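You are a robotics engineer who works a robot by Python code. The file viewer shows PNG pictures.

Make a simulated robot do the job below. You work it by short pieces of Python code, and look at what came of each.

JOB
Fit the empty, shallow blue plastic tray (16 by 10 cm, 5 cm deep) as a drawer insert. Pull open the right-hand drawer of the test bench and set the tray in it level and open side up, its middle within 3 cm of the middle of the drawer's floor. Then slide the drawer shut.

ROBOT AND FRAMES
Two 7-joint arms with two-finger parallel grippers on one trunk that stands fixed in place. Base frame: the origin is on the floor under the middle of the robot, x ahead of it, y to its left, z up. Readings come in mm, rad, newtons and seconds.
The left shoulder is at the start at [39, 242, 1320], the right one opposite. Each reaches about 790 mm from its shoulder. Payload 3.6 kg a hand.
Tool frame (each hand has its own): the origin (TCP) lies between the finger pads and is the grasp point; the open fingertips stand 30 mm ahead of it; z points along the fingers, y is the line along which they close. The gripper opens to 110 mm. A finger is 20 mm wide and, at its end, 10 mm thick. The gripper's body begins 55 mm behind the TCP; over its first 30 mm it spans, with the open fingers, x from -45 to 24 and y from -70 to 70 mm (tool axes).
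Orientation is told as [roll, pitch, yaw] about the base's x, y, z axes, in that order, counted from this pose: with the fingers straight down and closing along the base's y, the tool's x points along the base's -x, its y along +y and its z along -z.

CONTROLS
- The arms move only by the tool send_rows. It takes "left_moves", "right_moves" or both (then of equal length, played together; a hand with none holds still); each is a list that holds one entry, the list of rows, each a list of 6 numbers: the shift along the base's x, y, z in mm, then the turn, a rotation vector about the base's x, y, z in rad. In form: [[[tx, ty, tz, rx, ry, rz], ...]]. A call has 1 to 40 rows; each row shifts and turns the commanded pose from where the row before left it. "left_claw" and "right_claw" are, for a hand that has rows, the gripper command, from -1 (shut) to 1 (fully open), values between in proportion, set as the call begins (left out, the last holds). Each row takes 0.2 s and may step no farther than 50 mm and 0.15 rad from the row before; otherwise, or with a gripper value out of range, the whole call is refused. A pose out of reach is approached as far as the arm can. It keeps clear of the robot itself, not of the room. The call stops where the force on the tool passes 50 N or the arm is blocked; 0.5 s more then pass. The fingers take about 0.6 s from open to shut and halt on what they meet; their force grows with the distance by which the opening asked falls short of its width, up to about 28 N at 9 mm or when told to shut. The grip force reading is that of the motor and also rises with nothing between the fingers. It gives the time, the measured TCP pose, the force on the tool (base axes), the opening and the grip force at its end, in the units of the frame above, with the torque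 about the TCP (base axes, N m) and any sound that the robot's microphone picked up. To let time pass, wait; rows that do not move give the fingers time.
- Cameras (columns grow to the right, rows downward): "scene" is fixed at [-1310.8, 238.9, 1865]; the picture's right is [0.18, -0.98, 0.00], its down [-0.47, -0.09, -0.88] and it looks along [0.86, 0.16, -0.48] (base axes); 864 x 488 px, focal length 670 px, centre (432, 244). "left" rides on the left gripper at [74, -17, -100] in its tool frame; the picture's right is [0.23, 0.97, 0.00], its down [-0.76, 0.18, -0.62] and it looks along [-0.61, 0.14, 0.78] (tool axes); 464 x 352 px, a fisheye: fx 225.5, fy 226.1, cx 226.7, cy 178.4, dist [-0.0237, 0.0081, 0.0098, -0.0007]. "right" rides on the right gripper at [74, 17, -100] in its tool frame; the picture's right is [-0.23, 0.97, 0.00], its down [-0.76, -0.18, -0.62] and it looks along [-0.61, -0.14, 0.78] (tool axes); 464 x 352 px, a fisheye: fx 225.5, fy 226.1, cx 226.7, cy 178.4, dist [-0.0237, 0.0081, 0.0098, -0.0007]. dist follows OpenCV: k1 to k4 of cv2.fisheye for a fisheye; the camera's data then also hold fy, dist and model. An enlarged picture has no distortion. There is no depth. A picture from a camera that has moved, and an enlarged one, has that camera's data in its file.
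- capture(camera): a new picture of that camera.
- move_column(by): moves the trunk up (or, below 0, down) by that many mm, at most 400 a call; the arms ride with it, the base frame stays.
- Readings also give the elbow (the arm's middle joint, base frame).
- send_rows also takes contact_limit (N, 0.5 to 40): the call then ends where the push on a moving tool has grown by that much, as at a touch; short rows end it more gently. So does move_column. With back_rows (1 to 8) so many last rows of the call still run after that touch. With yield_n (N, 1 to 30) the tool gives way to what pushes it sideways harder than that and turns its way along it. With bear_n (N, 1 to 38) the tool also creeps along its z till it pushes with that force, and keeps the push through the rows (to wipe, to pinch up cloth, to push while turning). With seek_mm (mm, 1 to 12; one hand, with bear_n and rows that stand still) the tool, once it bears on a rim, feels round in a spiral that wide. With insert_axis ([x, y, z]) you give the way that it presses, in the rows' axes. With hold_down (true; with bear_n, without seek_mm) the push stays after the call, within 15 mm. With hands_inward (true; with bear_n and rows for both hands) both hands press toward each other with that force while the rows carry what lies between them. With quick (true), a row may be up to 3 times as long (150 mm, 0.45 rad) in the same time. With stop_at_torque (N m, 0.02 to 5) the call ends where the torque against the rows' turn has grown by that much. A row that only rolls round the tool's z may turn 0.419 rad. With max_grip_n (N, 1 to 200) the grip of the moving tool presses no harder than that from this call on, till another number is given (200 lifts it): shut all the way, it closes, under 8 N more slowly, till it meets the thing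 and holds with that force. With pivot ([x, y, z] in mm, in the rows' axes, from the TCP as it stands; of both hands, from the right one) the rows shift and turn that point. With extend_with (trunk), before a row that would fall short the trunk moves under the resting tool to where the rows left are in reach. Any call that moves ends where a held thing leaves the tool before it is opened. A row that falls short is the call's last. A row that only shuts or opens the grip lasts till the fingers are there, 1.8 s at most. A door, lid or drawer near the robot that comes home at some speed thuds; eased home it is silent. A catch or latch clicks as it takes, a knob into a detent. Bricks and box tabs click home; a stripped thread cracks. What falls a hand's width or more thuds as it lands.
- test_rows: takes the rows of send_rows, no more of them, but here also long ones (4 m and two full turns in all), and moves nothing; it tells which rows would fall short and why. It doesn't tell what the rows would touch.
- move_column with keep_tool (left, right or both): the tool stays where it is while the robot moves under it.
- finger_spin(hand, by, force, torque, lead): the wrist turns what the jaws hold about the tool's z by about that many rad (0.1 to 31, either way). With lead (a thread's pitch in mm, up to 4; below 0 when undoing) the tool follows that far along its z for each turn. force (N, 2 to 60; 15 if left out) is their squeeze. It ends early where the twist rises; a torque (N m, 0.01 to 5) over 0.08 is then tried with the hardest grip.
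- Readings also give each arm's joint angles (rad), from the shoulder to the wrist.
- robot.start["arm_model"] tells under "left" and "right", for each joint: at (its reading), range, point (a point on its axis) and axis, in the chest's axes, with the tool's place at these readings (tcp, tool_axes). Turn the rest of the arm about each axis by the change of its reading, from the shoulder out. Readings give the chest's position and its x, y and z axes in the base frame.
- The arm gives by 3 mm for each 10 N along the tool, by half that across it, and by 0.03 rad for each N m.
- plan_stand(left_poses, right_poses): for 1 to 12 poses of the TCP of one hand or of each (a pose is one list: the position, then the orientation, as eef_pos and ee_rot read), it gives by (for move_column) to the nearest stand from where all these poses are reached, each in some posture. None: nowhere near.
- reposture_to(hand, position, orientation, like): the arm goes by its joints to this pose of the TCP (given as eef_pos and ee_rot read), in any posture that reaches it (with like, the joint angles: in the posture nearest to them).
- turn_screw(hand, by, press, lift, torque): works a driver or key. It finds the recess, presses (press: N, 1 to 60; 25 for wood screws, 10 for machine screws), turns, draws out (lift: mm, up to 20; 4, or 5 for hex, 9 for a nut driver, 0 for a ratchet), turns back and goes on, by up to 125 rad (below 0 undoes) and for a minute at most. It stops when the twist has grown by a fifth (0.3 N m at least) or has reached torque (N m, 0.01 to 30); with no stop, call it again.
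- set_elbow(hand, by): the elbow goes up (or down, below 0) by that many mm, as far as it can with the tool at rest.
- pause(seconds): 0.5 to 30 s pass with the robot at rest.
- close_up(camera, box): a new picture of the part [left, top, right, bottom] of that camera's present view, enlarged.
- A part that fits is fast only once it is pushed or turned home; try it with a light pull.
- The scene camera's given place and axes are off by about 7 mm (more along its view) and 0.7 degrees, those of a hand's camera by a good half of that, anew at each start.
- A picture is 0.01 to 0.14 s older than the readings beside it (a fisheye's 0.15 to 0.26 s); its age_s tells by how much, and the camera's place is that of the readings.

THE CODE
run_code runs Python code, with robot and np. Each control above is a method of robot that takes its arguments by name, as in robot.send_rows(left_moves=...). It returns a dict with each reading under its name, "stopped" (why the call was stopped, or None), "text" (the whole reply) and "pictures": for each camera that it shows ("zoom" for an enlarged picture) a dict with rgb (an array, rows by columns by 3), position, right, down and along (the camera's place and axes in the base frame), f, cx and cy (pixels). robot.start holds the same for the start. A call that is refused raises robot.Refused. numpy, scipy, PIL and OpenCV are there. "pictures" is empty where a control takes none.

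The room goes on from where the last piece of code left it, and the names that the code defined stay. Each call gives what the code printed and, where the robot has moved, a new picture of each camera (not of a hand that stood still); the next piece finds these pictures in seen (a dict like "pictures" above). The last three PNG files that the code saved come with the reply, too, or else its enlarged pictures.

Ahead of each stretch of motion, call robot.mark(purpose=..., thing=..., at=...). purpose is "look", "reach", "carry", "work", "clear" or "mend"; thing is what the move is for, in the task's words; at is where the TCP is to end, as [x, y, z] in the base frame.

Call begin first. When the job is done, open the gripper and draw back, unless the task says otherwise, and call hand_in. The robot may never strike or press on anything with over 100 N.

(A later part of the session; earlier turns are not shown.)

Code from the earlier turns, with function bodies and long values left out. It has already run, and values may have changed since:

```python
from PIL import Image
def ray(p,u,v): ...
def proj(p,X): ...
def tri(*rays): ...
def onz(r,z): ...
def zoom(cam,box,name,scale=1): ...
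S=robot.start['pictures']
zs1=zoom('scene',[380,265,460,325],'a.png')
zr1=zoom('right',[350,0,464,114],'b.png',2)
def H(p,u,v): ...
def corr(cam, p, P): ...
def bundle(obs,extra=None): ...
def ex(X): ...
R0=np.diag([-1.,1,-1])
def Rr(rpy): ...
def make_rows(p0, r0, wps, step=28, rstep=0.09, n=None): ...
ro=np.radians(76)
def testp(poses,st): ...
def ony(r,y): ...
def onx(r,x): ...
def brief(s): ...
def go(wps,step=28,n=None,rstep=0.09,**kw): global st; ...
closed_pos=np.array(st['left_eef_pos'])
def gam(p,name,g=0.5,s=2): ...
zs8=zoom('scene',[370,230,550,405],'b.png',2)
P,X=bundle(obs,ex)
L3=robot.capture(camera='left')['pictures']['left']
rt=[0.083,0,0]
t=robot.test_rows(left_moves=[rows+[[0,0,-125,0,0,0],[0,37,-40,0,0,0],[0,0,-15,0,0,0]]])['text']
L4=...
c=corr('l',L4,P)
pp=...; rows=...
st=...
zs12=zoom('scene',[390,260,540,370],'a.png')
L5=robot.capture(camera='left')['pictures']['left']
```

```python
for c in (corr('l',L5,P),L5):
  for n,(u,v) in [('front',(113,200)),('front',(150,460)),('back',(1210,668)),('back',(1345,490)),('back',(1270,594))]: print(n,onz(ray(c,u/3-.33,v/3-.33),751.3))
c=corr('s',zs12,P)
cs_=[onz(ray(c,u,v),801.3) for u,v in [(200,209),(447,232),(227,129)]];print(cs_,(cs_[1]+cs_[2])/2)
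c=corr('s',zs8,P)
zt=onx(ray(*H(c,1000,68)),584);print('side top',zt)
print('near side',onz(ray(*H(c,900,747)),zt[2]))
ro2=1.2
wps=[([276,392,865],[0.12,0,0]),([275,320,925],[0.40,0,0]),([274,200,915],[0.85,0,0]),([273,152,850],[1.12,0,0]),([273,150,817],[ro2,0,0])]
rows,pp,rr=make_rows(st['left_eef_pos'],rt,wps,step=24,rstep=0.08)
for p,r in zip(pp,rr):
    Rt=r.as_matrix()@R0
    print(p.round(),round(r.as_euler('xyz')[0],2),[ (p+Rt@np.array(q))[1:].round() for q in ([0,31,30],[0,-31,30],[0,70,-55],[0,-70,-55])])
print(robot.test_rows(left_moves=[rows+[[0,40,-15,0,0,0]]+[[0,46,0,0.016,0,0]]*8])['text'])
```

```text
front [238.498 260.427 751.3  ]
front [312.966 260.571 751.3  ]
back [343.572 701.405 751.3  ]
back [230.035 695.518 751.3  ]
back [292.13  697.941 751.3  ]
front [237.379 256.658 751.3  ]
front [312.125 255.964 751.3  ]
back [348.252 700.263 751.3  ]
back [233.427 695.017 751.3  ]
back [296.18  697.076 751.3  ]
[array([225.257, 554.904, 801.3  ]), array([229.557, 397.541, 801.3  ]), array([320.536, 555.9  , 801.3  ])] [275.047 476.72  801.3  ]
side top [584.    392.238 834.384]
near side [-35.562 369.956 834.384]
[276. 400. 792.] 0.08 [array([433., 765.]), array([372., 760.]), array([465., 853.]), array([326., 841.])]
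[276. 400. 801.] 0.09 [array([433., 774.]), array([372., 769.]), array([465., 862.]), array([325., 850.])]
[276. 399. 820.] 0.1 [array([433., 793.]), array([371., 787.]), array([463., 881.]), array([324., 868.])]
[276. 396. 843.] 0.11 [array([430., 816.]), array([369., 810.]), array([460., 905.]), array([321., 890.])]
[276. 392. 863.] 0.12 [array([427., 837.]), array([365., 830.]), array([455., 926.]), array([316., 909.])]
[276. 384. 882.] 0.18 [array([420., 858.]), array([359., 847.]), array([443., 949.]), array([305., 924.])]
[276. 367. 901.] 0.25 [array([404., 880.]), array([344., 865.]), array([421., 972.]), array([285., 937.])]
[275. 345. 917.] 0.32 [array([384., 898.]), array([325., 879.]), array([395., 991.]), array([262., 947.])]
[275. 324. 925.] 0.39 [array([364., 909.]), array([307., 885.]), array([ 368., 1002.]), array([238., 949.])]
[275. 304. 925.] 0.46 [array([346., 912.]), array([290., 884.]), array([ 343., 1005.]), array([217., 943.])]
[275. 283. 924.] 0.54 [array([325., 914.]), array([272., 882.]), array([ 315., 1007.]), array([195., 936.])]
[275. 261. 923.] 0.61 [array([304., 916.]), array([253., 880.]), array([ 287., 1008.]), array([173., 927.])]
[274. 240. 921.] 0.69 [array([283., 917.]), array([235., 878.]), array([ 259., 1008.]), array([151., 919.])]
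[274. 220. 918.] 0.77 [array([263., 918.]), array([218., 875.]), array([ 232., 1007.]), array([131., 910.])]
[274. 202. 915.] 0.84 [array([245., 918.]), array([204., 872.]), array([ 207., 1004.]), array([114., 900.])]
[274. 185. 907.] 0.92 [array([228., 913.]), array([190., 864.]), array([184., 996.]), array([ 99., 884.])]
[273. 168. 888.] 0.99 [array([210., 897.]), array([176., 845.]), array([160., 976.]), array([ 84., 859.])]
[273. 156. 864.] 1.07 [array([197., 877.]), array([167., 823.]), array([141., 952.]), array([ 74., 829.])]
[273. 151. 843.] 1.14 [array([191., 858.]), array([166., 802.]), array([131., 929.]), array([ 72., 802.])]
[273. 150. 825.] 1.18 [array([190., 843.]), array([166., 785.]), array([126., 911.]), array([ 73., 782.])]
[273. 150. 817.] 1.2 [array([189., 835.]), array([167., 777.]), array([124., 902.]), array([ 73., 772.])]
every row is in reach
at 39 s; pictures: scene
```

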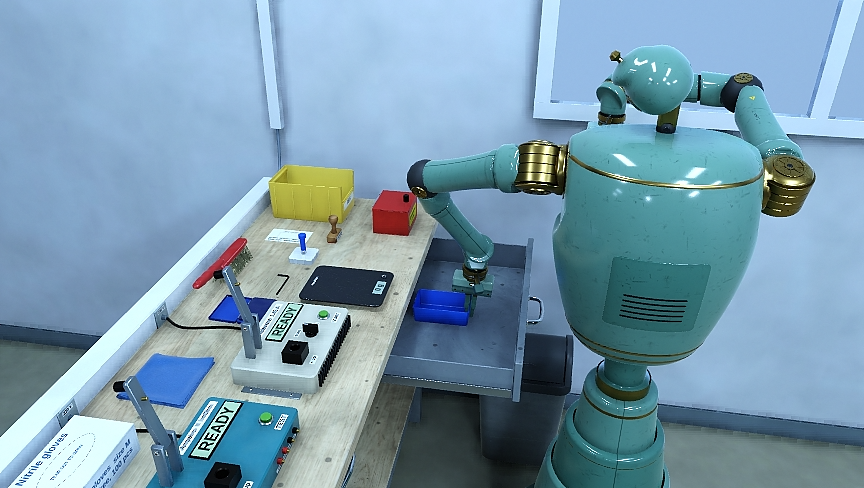

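```python
wps=[([276,392,868],[0.12,0,0]),([275,320,937],[0.40,0,0]),([274,200,925],[0.86,0,0]),([273,154,855],[1.15,0,0]),([273,152,812],[1.26,0,0])]
rows,pp,rr=make_rows([275,402,792],rt,wps,step=25,rstep=0.08)
t=robot.test_rows(left_moves=[rows+[[0,37,-12,0.066,0,0]]+[[0,46,0,0,0,0]]*8])['text'];print(t,len(rows))
if t.startswith('every'):
    robot.mark(purpose='clear',thing='blue plastic tray',at=[276,400,792])
    st=robot.send_rows(left_moves=[[[0]*6]],left_claw=-0.25);brief(st)
    robot.mark(purpose='reach',thing='handle of the right-hand drawer',at=[273,189,800])
    st=robot.send_rows(left_moves=[rows]);brief(st)
    zs13=zoom('scene',[380,230,580,400],'a.png',2)
    zr6=zoom('right',[300,0,464,164],'b.png',2)
    zl11=zoom('left',[140,10,320,190],'c.png',2)
```

```text
every row is in reach 21
{'stopped': None, 'time': 39.6, 'left_eef_pos': [275.5, 400.1, 792.1], 'left_ee_rot': [0.079, -0.004, 0.014], 'left_wrist_force': [-0.5, -0.4, 0.4], 'left_moment': [-0.01, -0.04, 0.0], 'left_opening': 41.2, 'left_grip_force': 0.0, 'left_elbow': [169.8, 510.6, 1217.2], 'chest position': [19.7, -1.0, 1320.9]}
["left joints allow a turn about the tool's z of: [4.363, -1.745]"]
{'stopped': None, 'time': 44.3, 'left_eef_pos': [274.6, 150.0, 810.6], 'left_ee_rot': [1.251, -0.01, 0.001], 'left_wrist_force': [0.5, -0.3, -0.8], 'left_moment': [0.0, 0.01, 0.01], 'left_opening': 41.2, 'left_grip_force': 0.1, 'left_elbow': [237.9, 146.1, 1098.5], 'chest position': [19.6, -1.3, 1320.9]}
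["left joints allow a turn about the tool's z of: [5.76, -0.524]"]
at 44 s; pictures: scene, left, a.png, b.png, c.png
```

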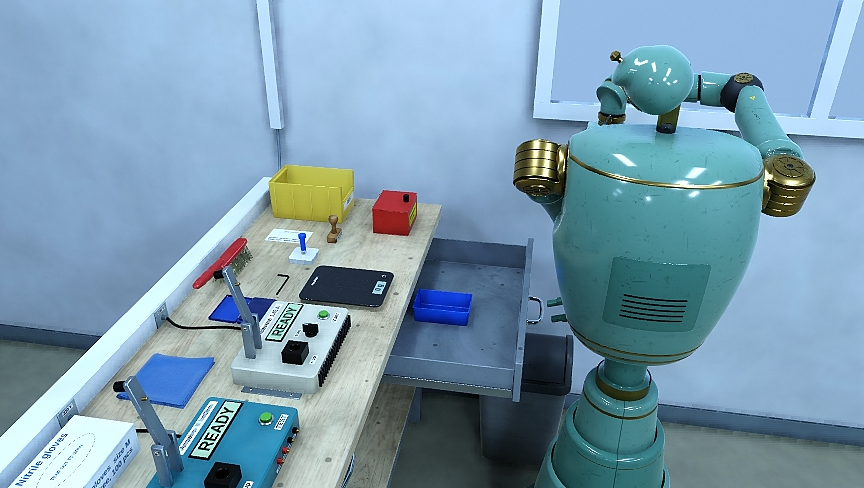

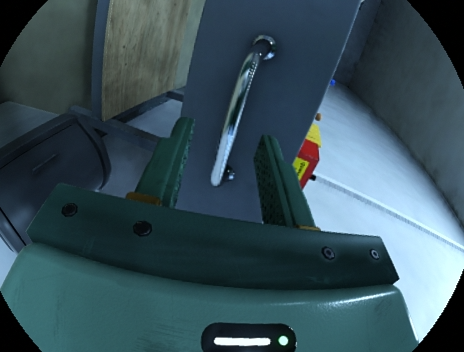

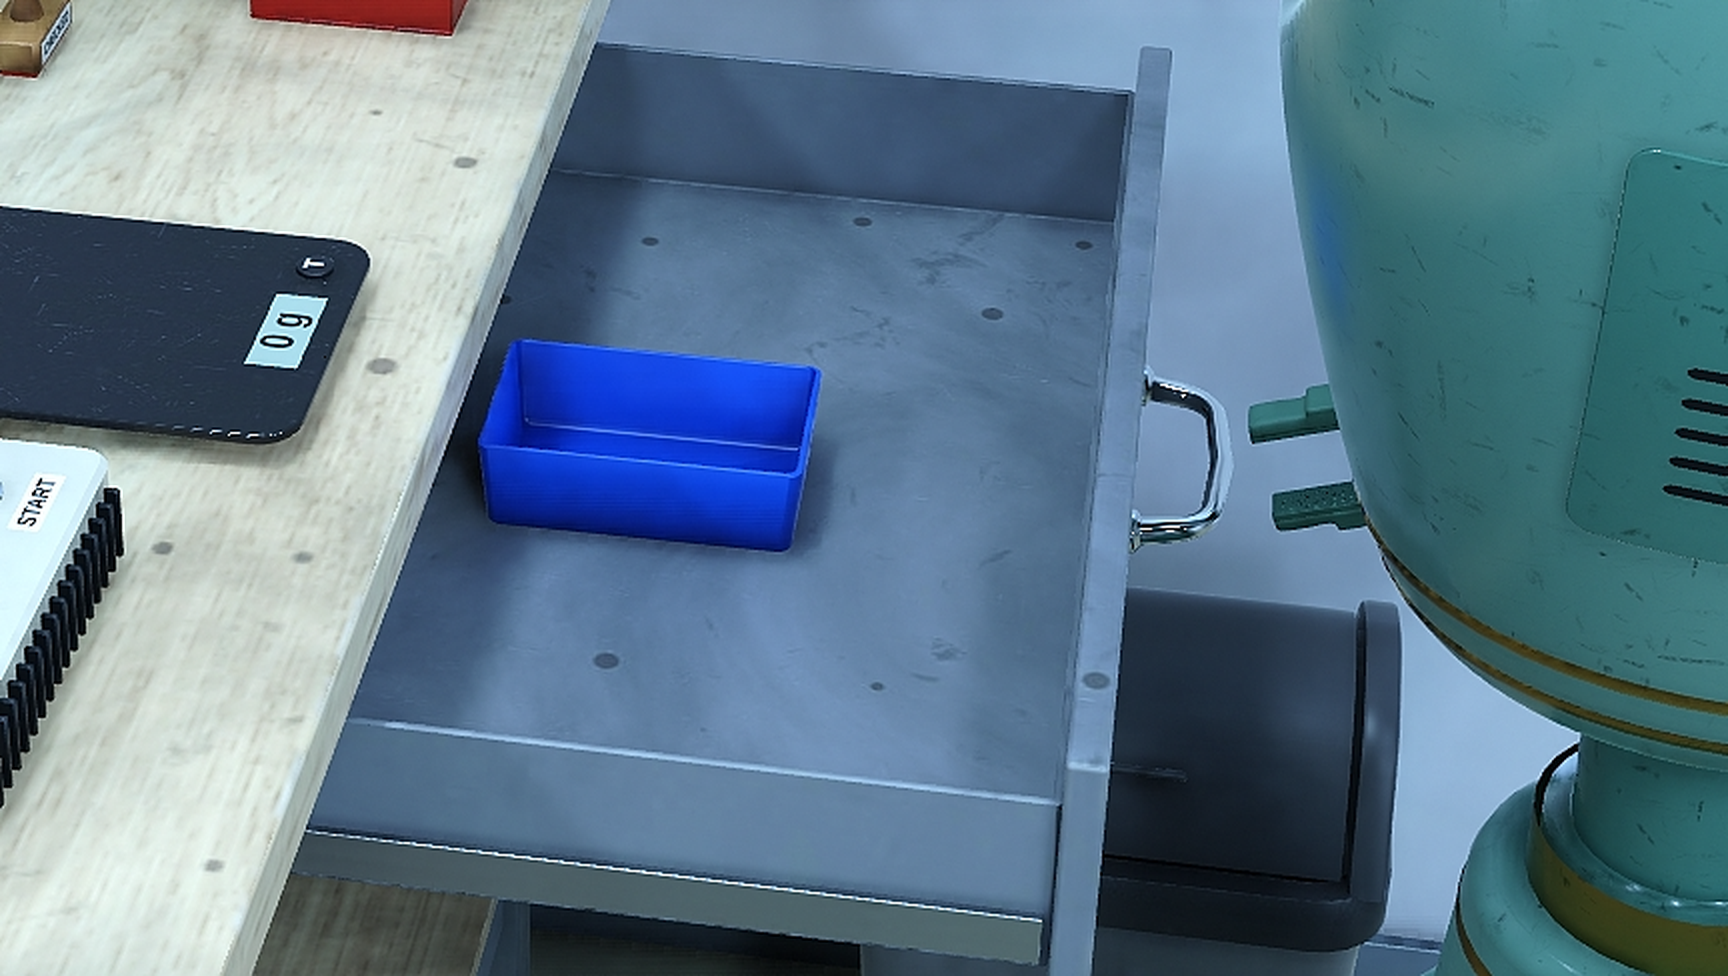

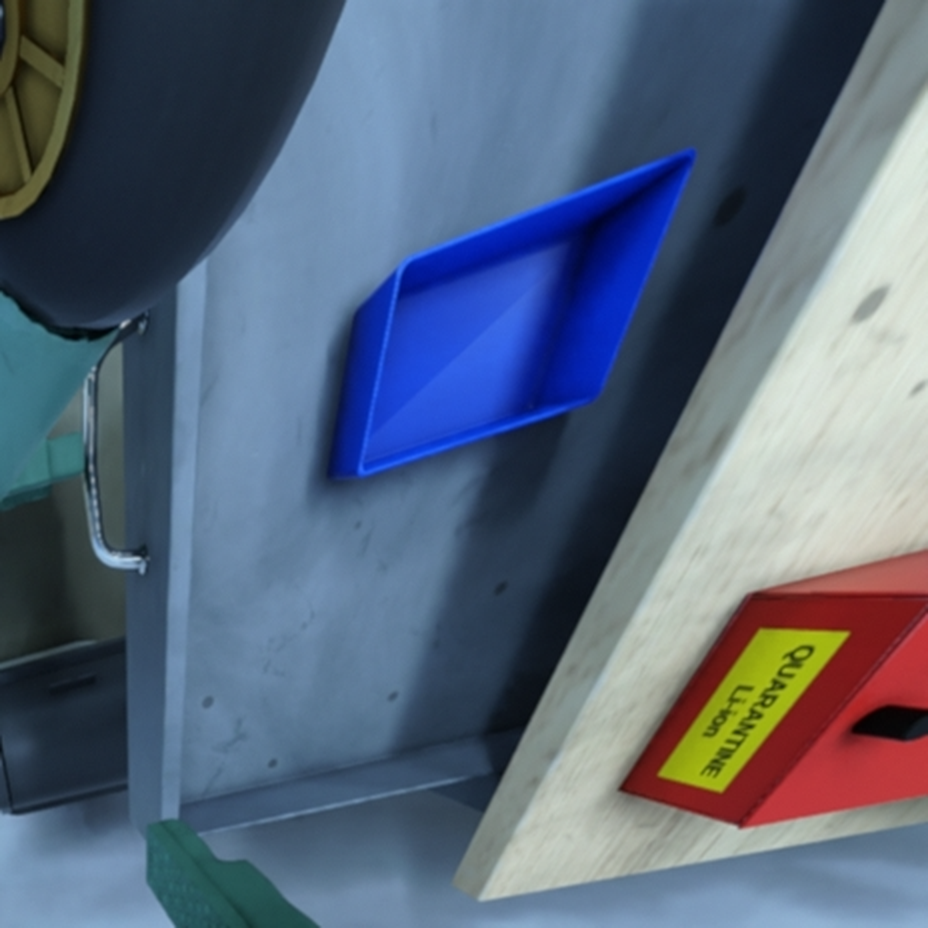

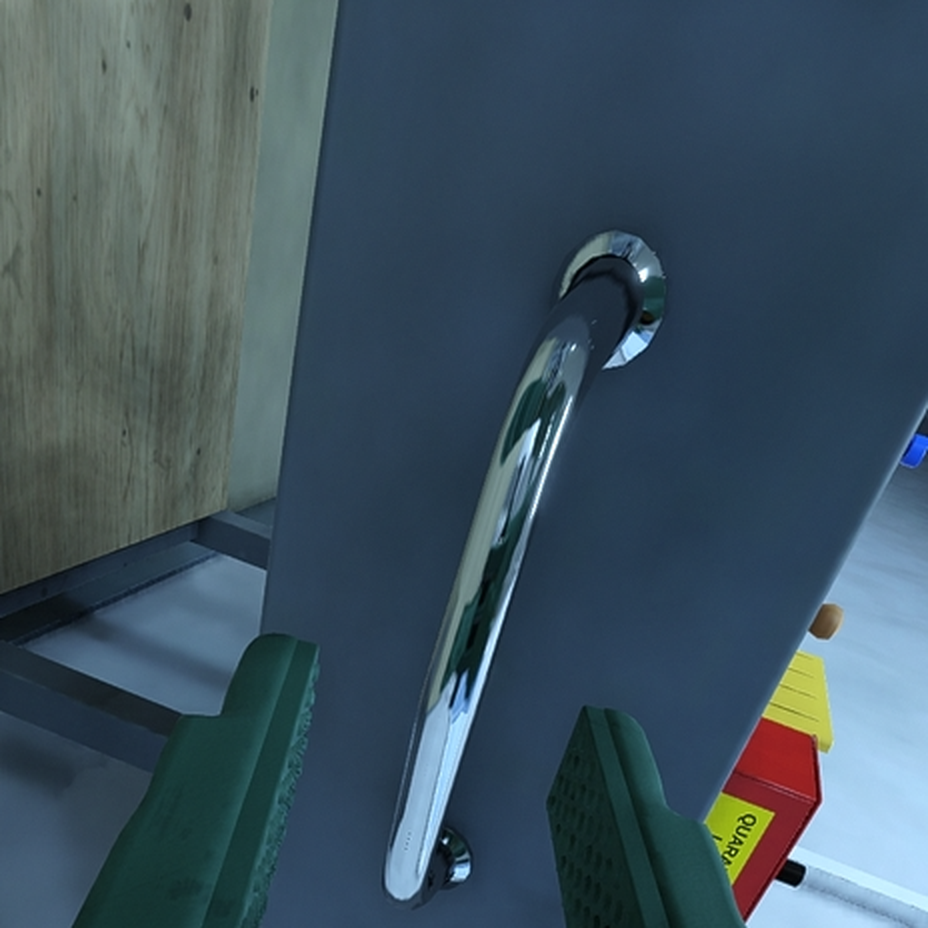

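```python
c=corr('r',zr6,P)
cc_=[onz(ray(*H(c,u,v)),801.3) for u,v in [(402,262),(695,150),(595,402),(360,476)]];print(cc_,np.mean(cc_,0))
rows,pp,rr=make_rows([273,152,812],[1.26,0,0],[([273,190,800.5],[ro,0,0])],n=4)
st=robot.send_rows(left_moves=[rows]);brief(st)
assert st['stopped'] is None
st=robot.send_rows(left_moves=[[[0]*6]],left_claw=-1);brief(st)
assert 9<st['left_opening']<14
regrip=np.array(st['left_eef_pos'])
robot.mark(purpose='work',thing='right-hand drawer',at=[273,559,800])
steps=[2,5,9,13]+[17]*17+[13,9,6,4]
print(sum(steps))
st=robot.send_rows(left_moves=[[[0,s,0,0,0,0] for s in steps]],yield_n=8);brief(st)
zs14=zoom('scene',[390,190,530,330],'a.png')
```

```text
[array([229.008, 395.877, 801.3  ]), array([226.588, 550.87 , 801.3  ]), array([324.759, 552.731, 801.3  ]), array([326.16 , 398.074, 801.3  ])] [276.629 474.388 801.3  ]
{'stopped': None, 'time': 45.7, 'left_eef_pos': [273.7, 187.8, 799.6], 'left_ee_rot': [1.318, -0.014, -0.003], 'left_wrist_force': [0.7, -0.5, 0.2], 'left_moment': [0.03, -0.02, 0.03], 'left_opening': 41.2, 'left_grip_force': 0.1, 'left_elbow': [230.8, 167.8, 1083.0], 'chest position': [19.7, -1.2, 1321.3]}
["left joints allow a turn about the tool's z of: [5.76, -0.524]"]
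{'stopped': None, 'time': 46.3, 'left_eef_pos': [274.6, 188.7, 800.9], 'left_ee_rot': [1.322, -0.006, -0.004], 'left_wrist_force': [0.4, 3.7, 8.4], 'left_moment': [0.08, 0.31, -0.08], 'left_opening': 11.3, 'left_grip_force': 27.9, 'left_elbow': [232.1, 167.7, 1082.5], 'chest position': [19.8, -1.0, 1321.4]}
["left joints allow a turn about the tool's z of: [5.76, -0.524]"]
350
{'stopped': None, 'time': 51.8, 'left_eef_pos': [274.2, 537.1, 799.9], 'left_ee_rot': [1.31, 0.014, -0.021], 'left_wrist_force': [-1.3, -4.7, 2.5], 'left_moment': [0.0, 0.03, -0.05], 'left_opening': 11.3, 'left_grip_force': 28.1, 'left_elbow': [231.2, 402.4, 1133.8], 'chest position': [19.9, -0.3, 1321.0]}
["left joints allow a turn about the tool's z of: [5.061, -0.873]"]
at 52 s; pictures: scene, left, a.png
```

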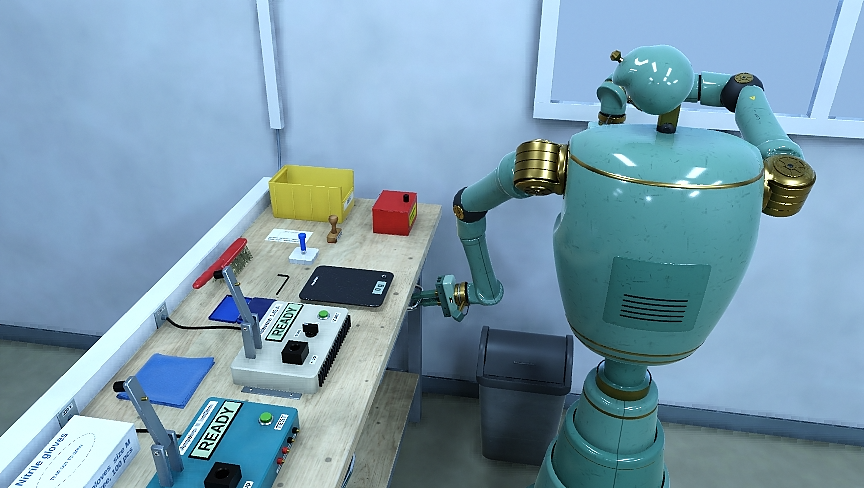

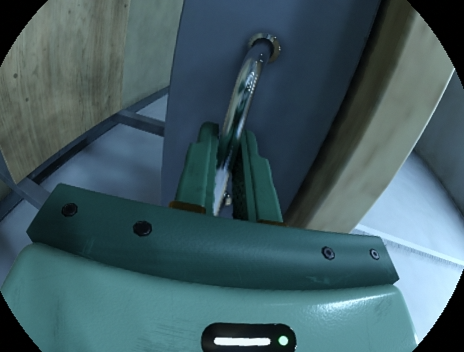

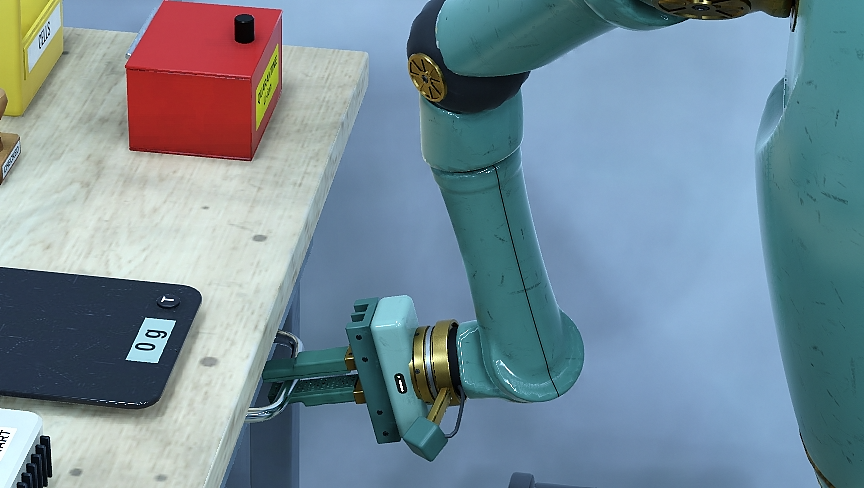

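```python
st=robot.send_rows(left_moves=[[[0,s,0,0,0,0] for s in [4,4,4,3,3,2,2,2,2,2]]],contact_limit=9);brief(st)
print(closed_pos)
```

```text
{'stopped': "stopped in row 10 (left hand): the force on the tool changed by as much as was asked; the commanded pose now lies on the row's line, as far along as the tool got", 'time': 54.2, 'left_eef_pos': [274.1, 555.7, 800.9], 'left_ee_rot': [1.313, 0.014, -0.02], 'left_wrist_force': [-0.1, -3.4, 2.0], 'left_moment': [-0.05, -0.02, -0.04], 'left_opening': 11.3, 'left_grip_force': 28.3, 'left_elbow': [198.1, 427.5, 1126.2], 'chest position': [19.8, -0.3, 1321.0]}
["left joints allow a turn about the tool's z of: [5.061, -1.047]", 'heard: click', "stopped in row 10 (left hand): the force on the tool changed by as much as was asked; the commanded pose now lies on the row's line, as far along as the tool got"]
[273.9 558.3 799.3]
at 54 s; pictures: scene, left
```

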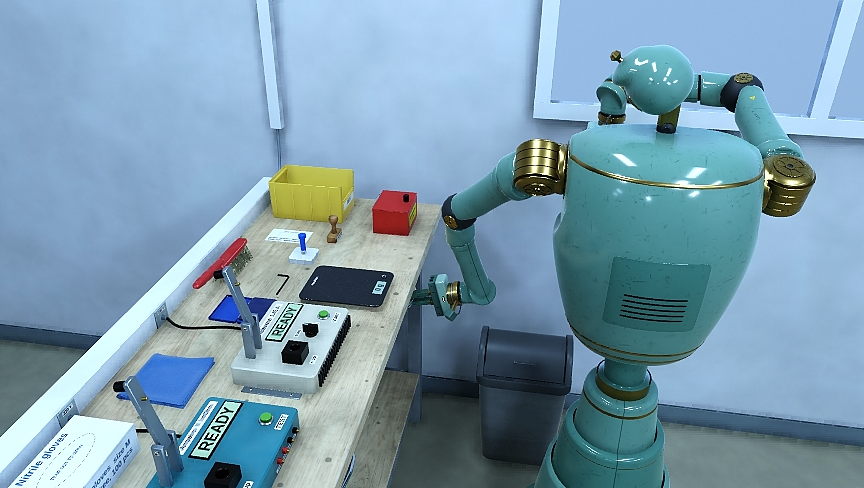

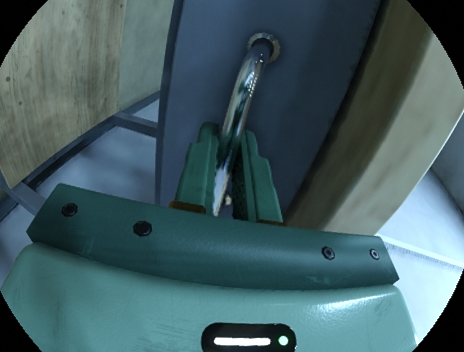

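```python
zr7=robot.close_up(camera='right',box=[350,0,464,114])['pictures']['zoom']
print(zr7['position'],zr1['position'],zr7['along'],zr1['along'])
Image.fromarray(np.hstack([zr1['rgb'],zr7['rgb']])).resize((1856,928),Image.LANCZOS).save('a.png')
zs15=robot.close_up(camera='scene',box=[380,265,460,325])['pictures']['zoom']
Image.fromarray(np.hstack([zs1['rgb'][130:400,270:470],zs15['rgb'][130:400,270:470]])).resize((1200,810),Image.LANCZOS).save('b.png')
```

```text
[ 330.2   88.  1302.2] [ 330.4   88.2 1302. ] [ 0.606 -0.142 -0.783] [ 0.606 -0.142 -0.783]
at 54 s; pictures: a.png, b.png
```

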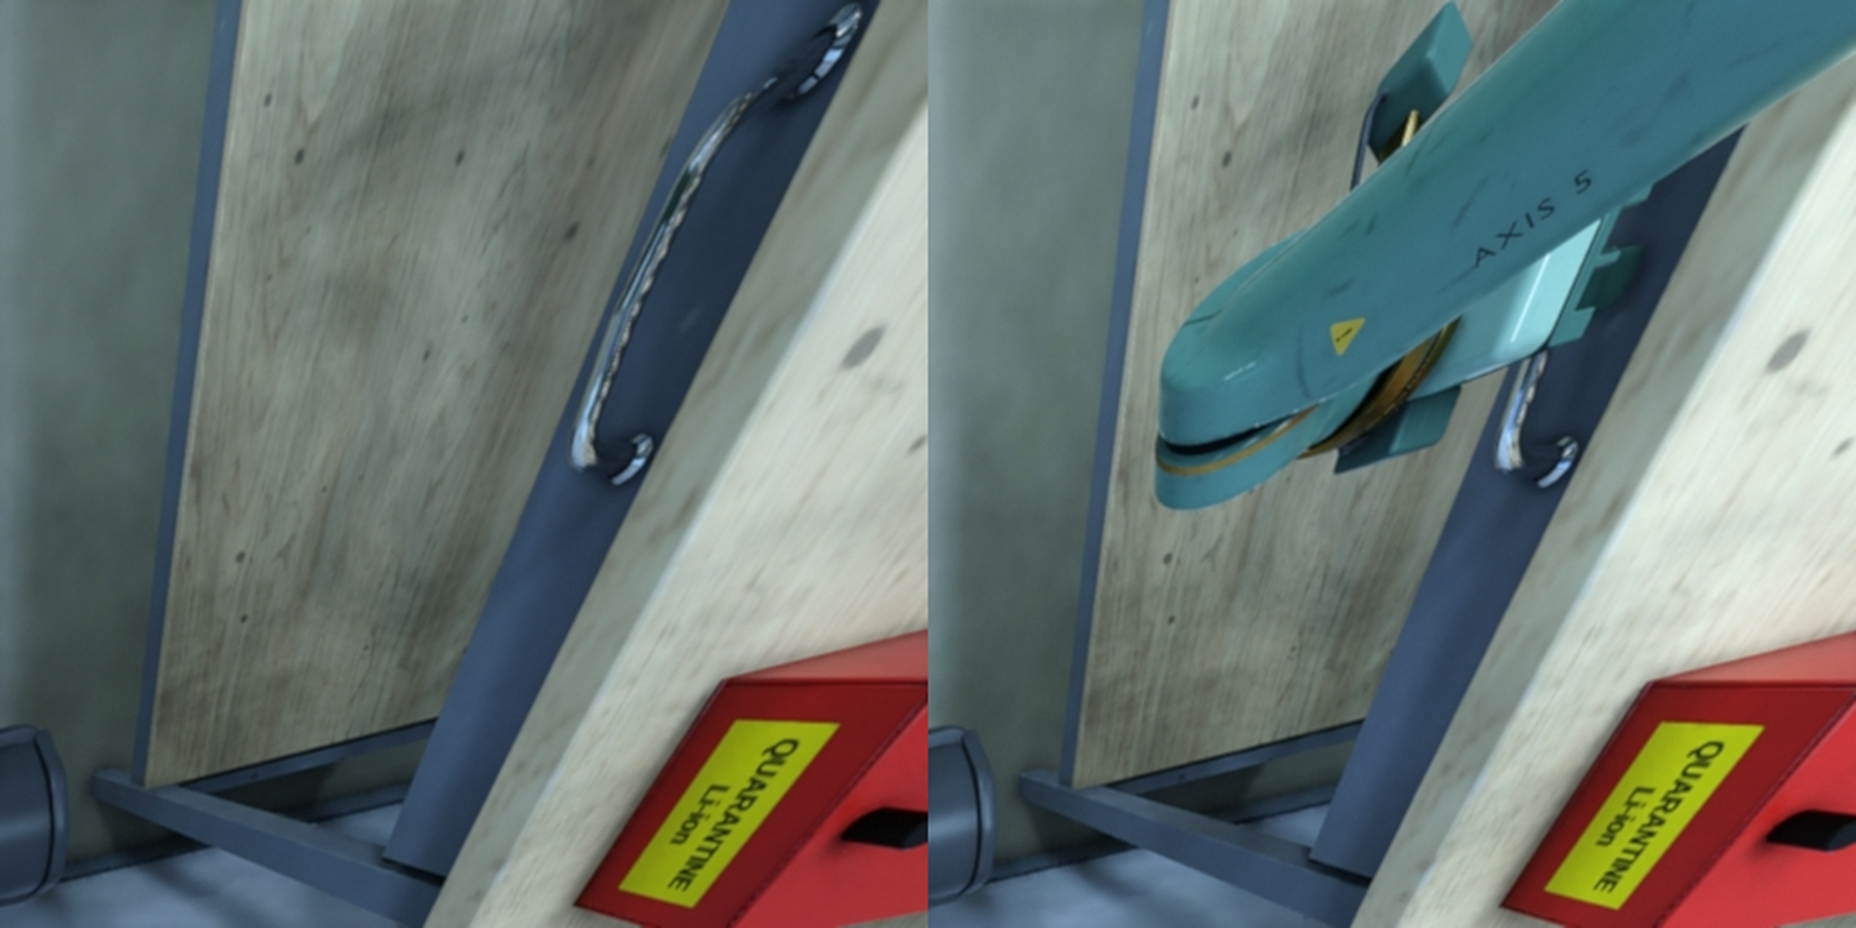

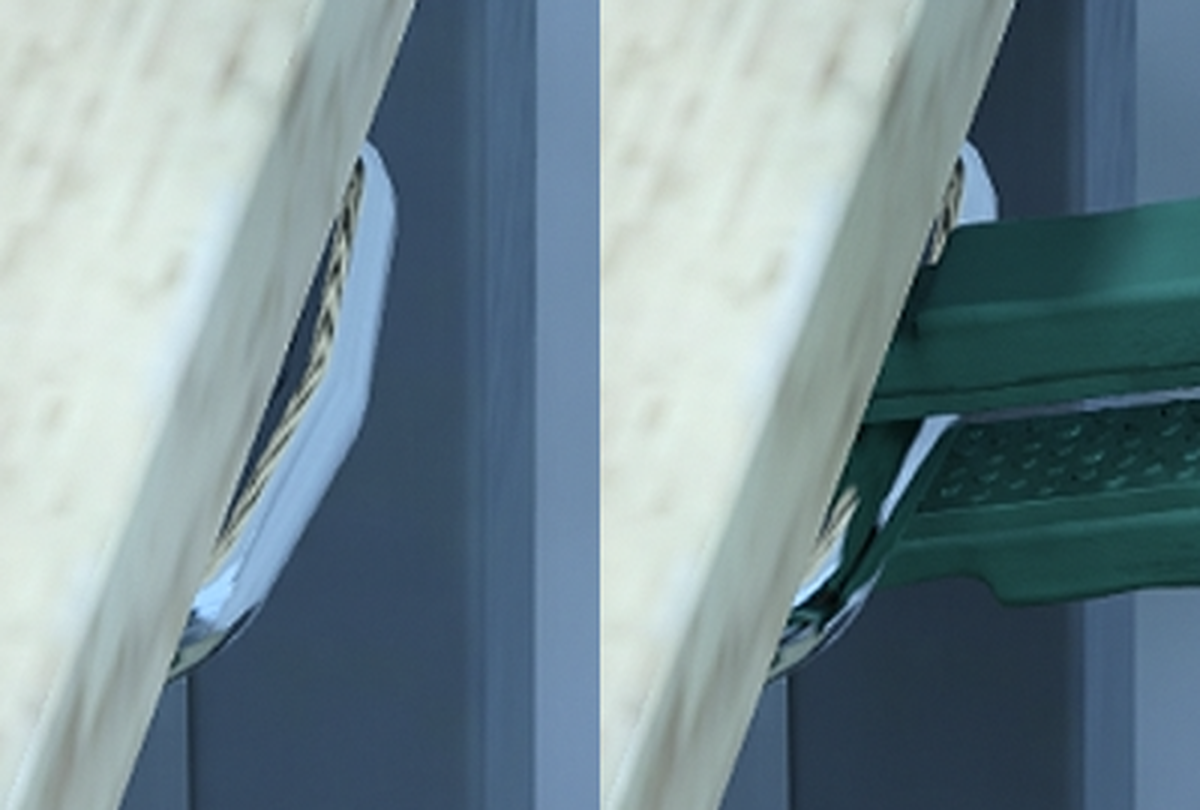

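```python
robot.mark(purpose='clear',thing='handle of the right-hand drawer',at=[274,420,845])
rows,pp,rr=make_rows(st['left_eef_pos'],st['left_ee_rot'],[([274,505,814],st['left_ee_rot']),([274,420,845],[1.25,0,0])],step=22)
st=robot.send_rows(left_moves=[[[0]*6]*2+rows],left_claw=0.2);brief(st)
zs16=robot.close_up(camera='scene',box=[380,265,460,325])['pictures']['zoom']
Image.fromarray(np.hstack([zs1['rgb'][130:400,270:470],zs16['rgb'][130:400,270:470]])).resize((1200,810),Image.LANCZOS).save('a.png')
E=robot.capture(camera='scene')['pictures']['scene']
Image.fromarray(np.hstack([S['scene']['rgb'][150:,:600],E['rgb'][150:,:600]])).resize((1800,507),Image.LANCZOS).save('b.png')
```

```text
{'stopped': None, 'time': 58.1, 'left_eef_pos': [274.6, 420.9, 843.5], 'left_ee_rot': [1.251, -0.003, 0.004], 'left_wrist_force': [0.6, 0.3, 0.5], 'left_moment': [-0.03, -0.04, 0.02], 'left_opening': 65.3, 'left_grip_force': 0.0, 'left_elbow': [224.4, 413.8, 1131.7], 'chest position': [20.0, 0.2, 1320.6]}
["left joints allow a turn about the tool's z of: [5.411, -0.524]"]
at 58 s; pictures: scene, left, a.png, b.png
```

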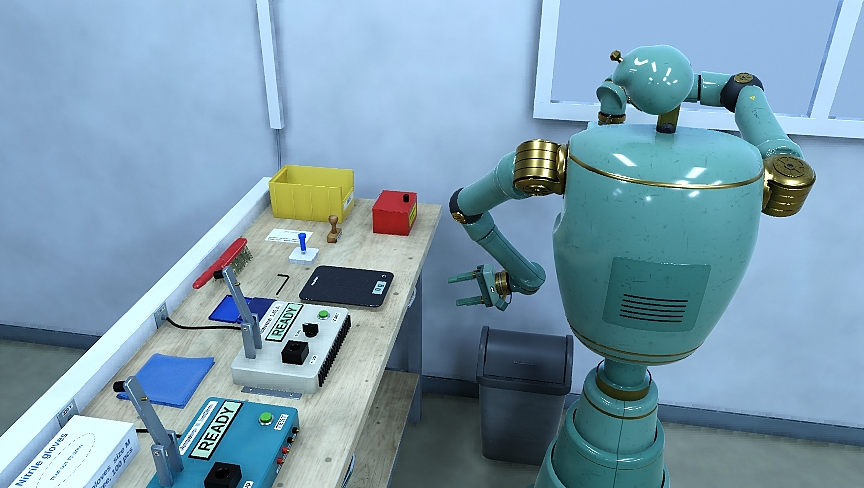

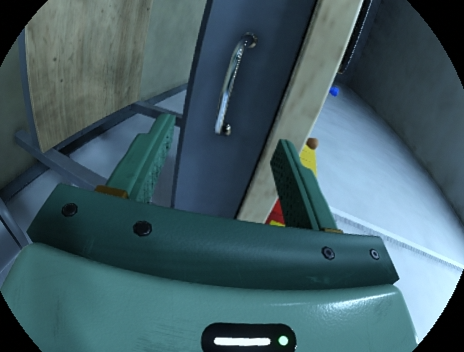

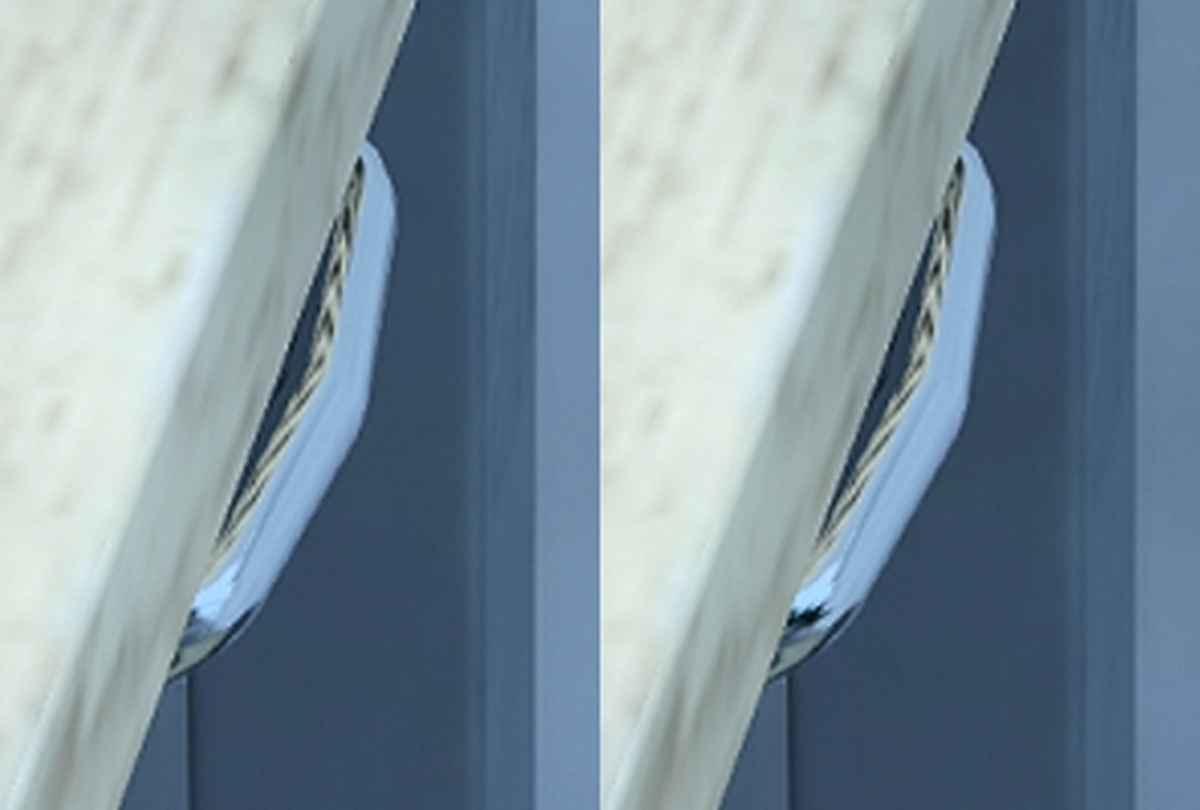

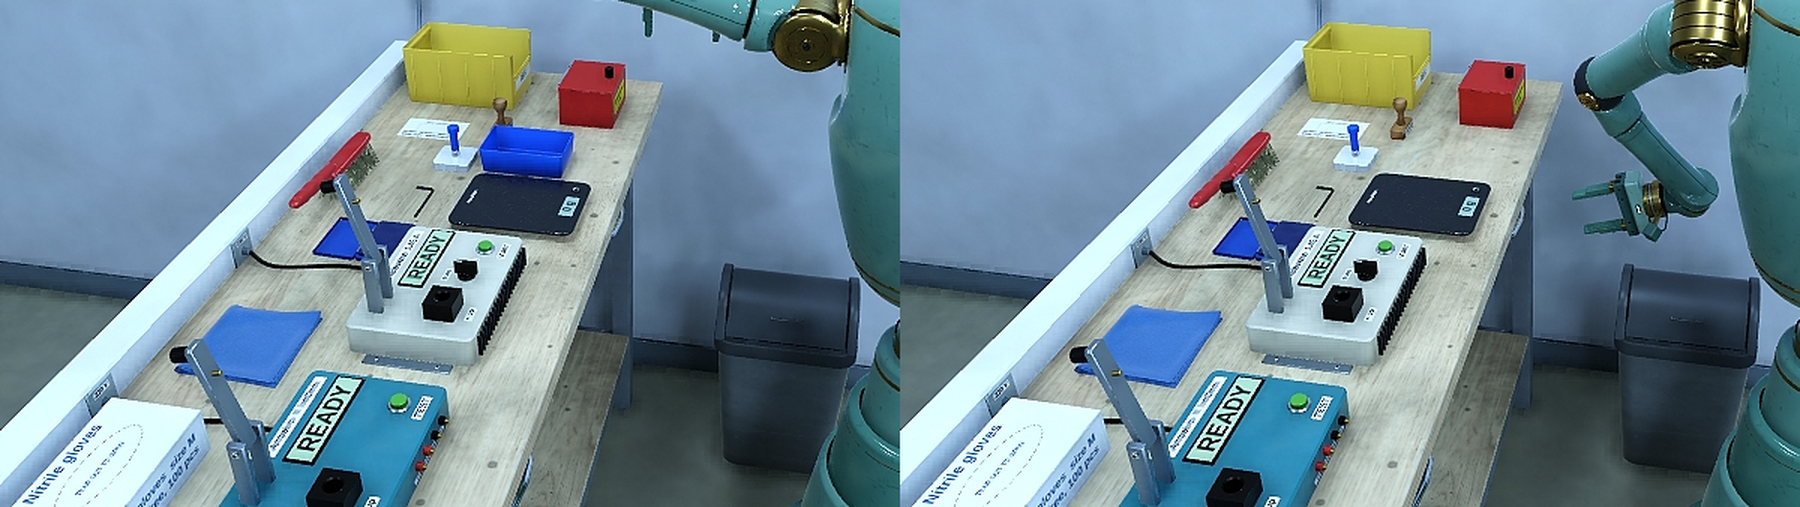

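Request:
hand_in()

```text
Handed in.
```

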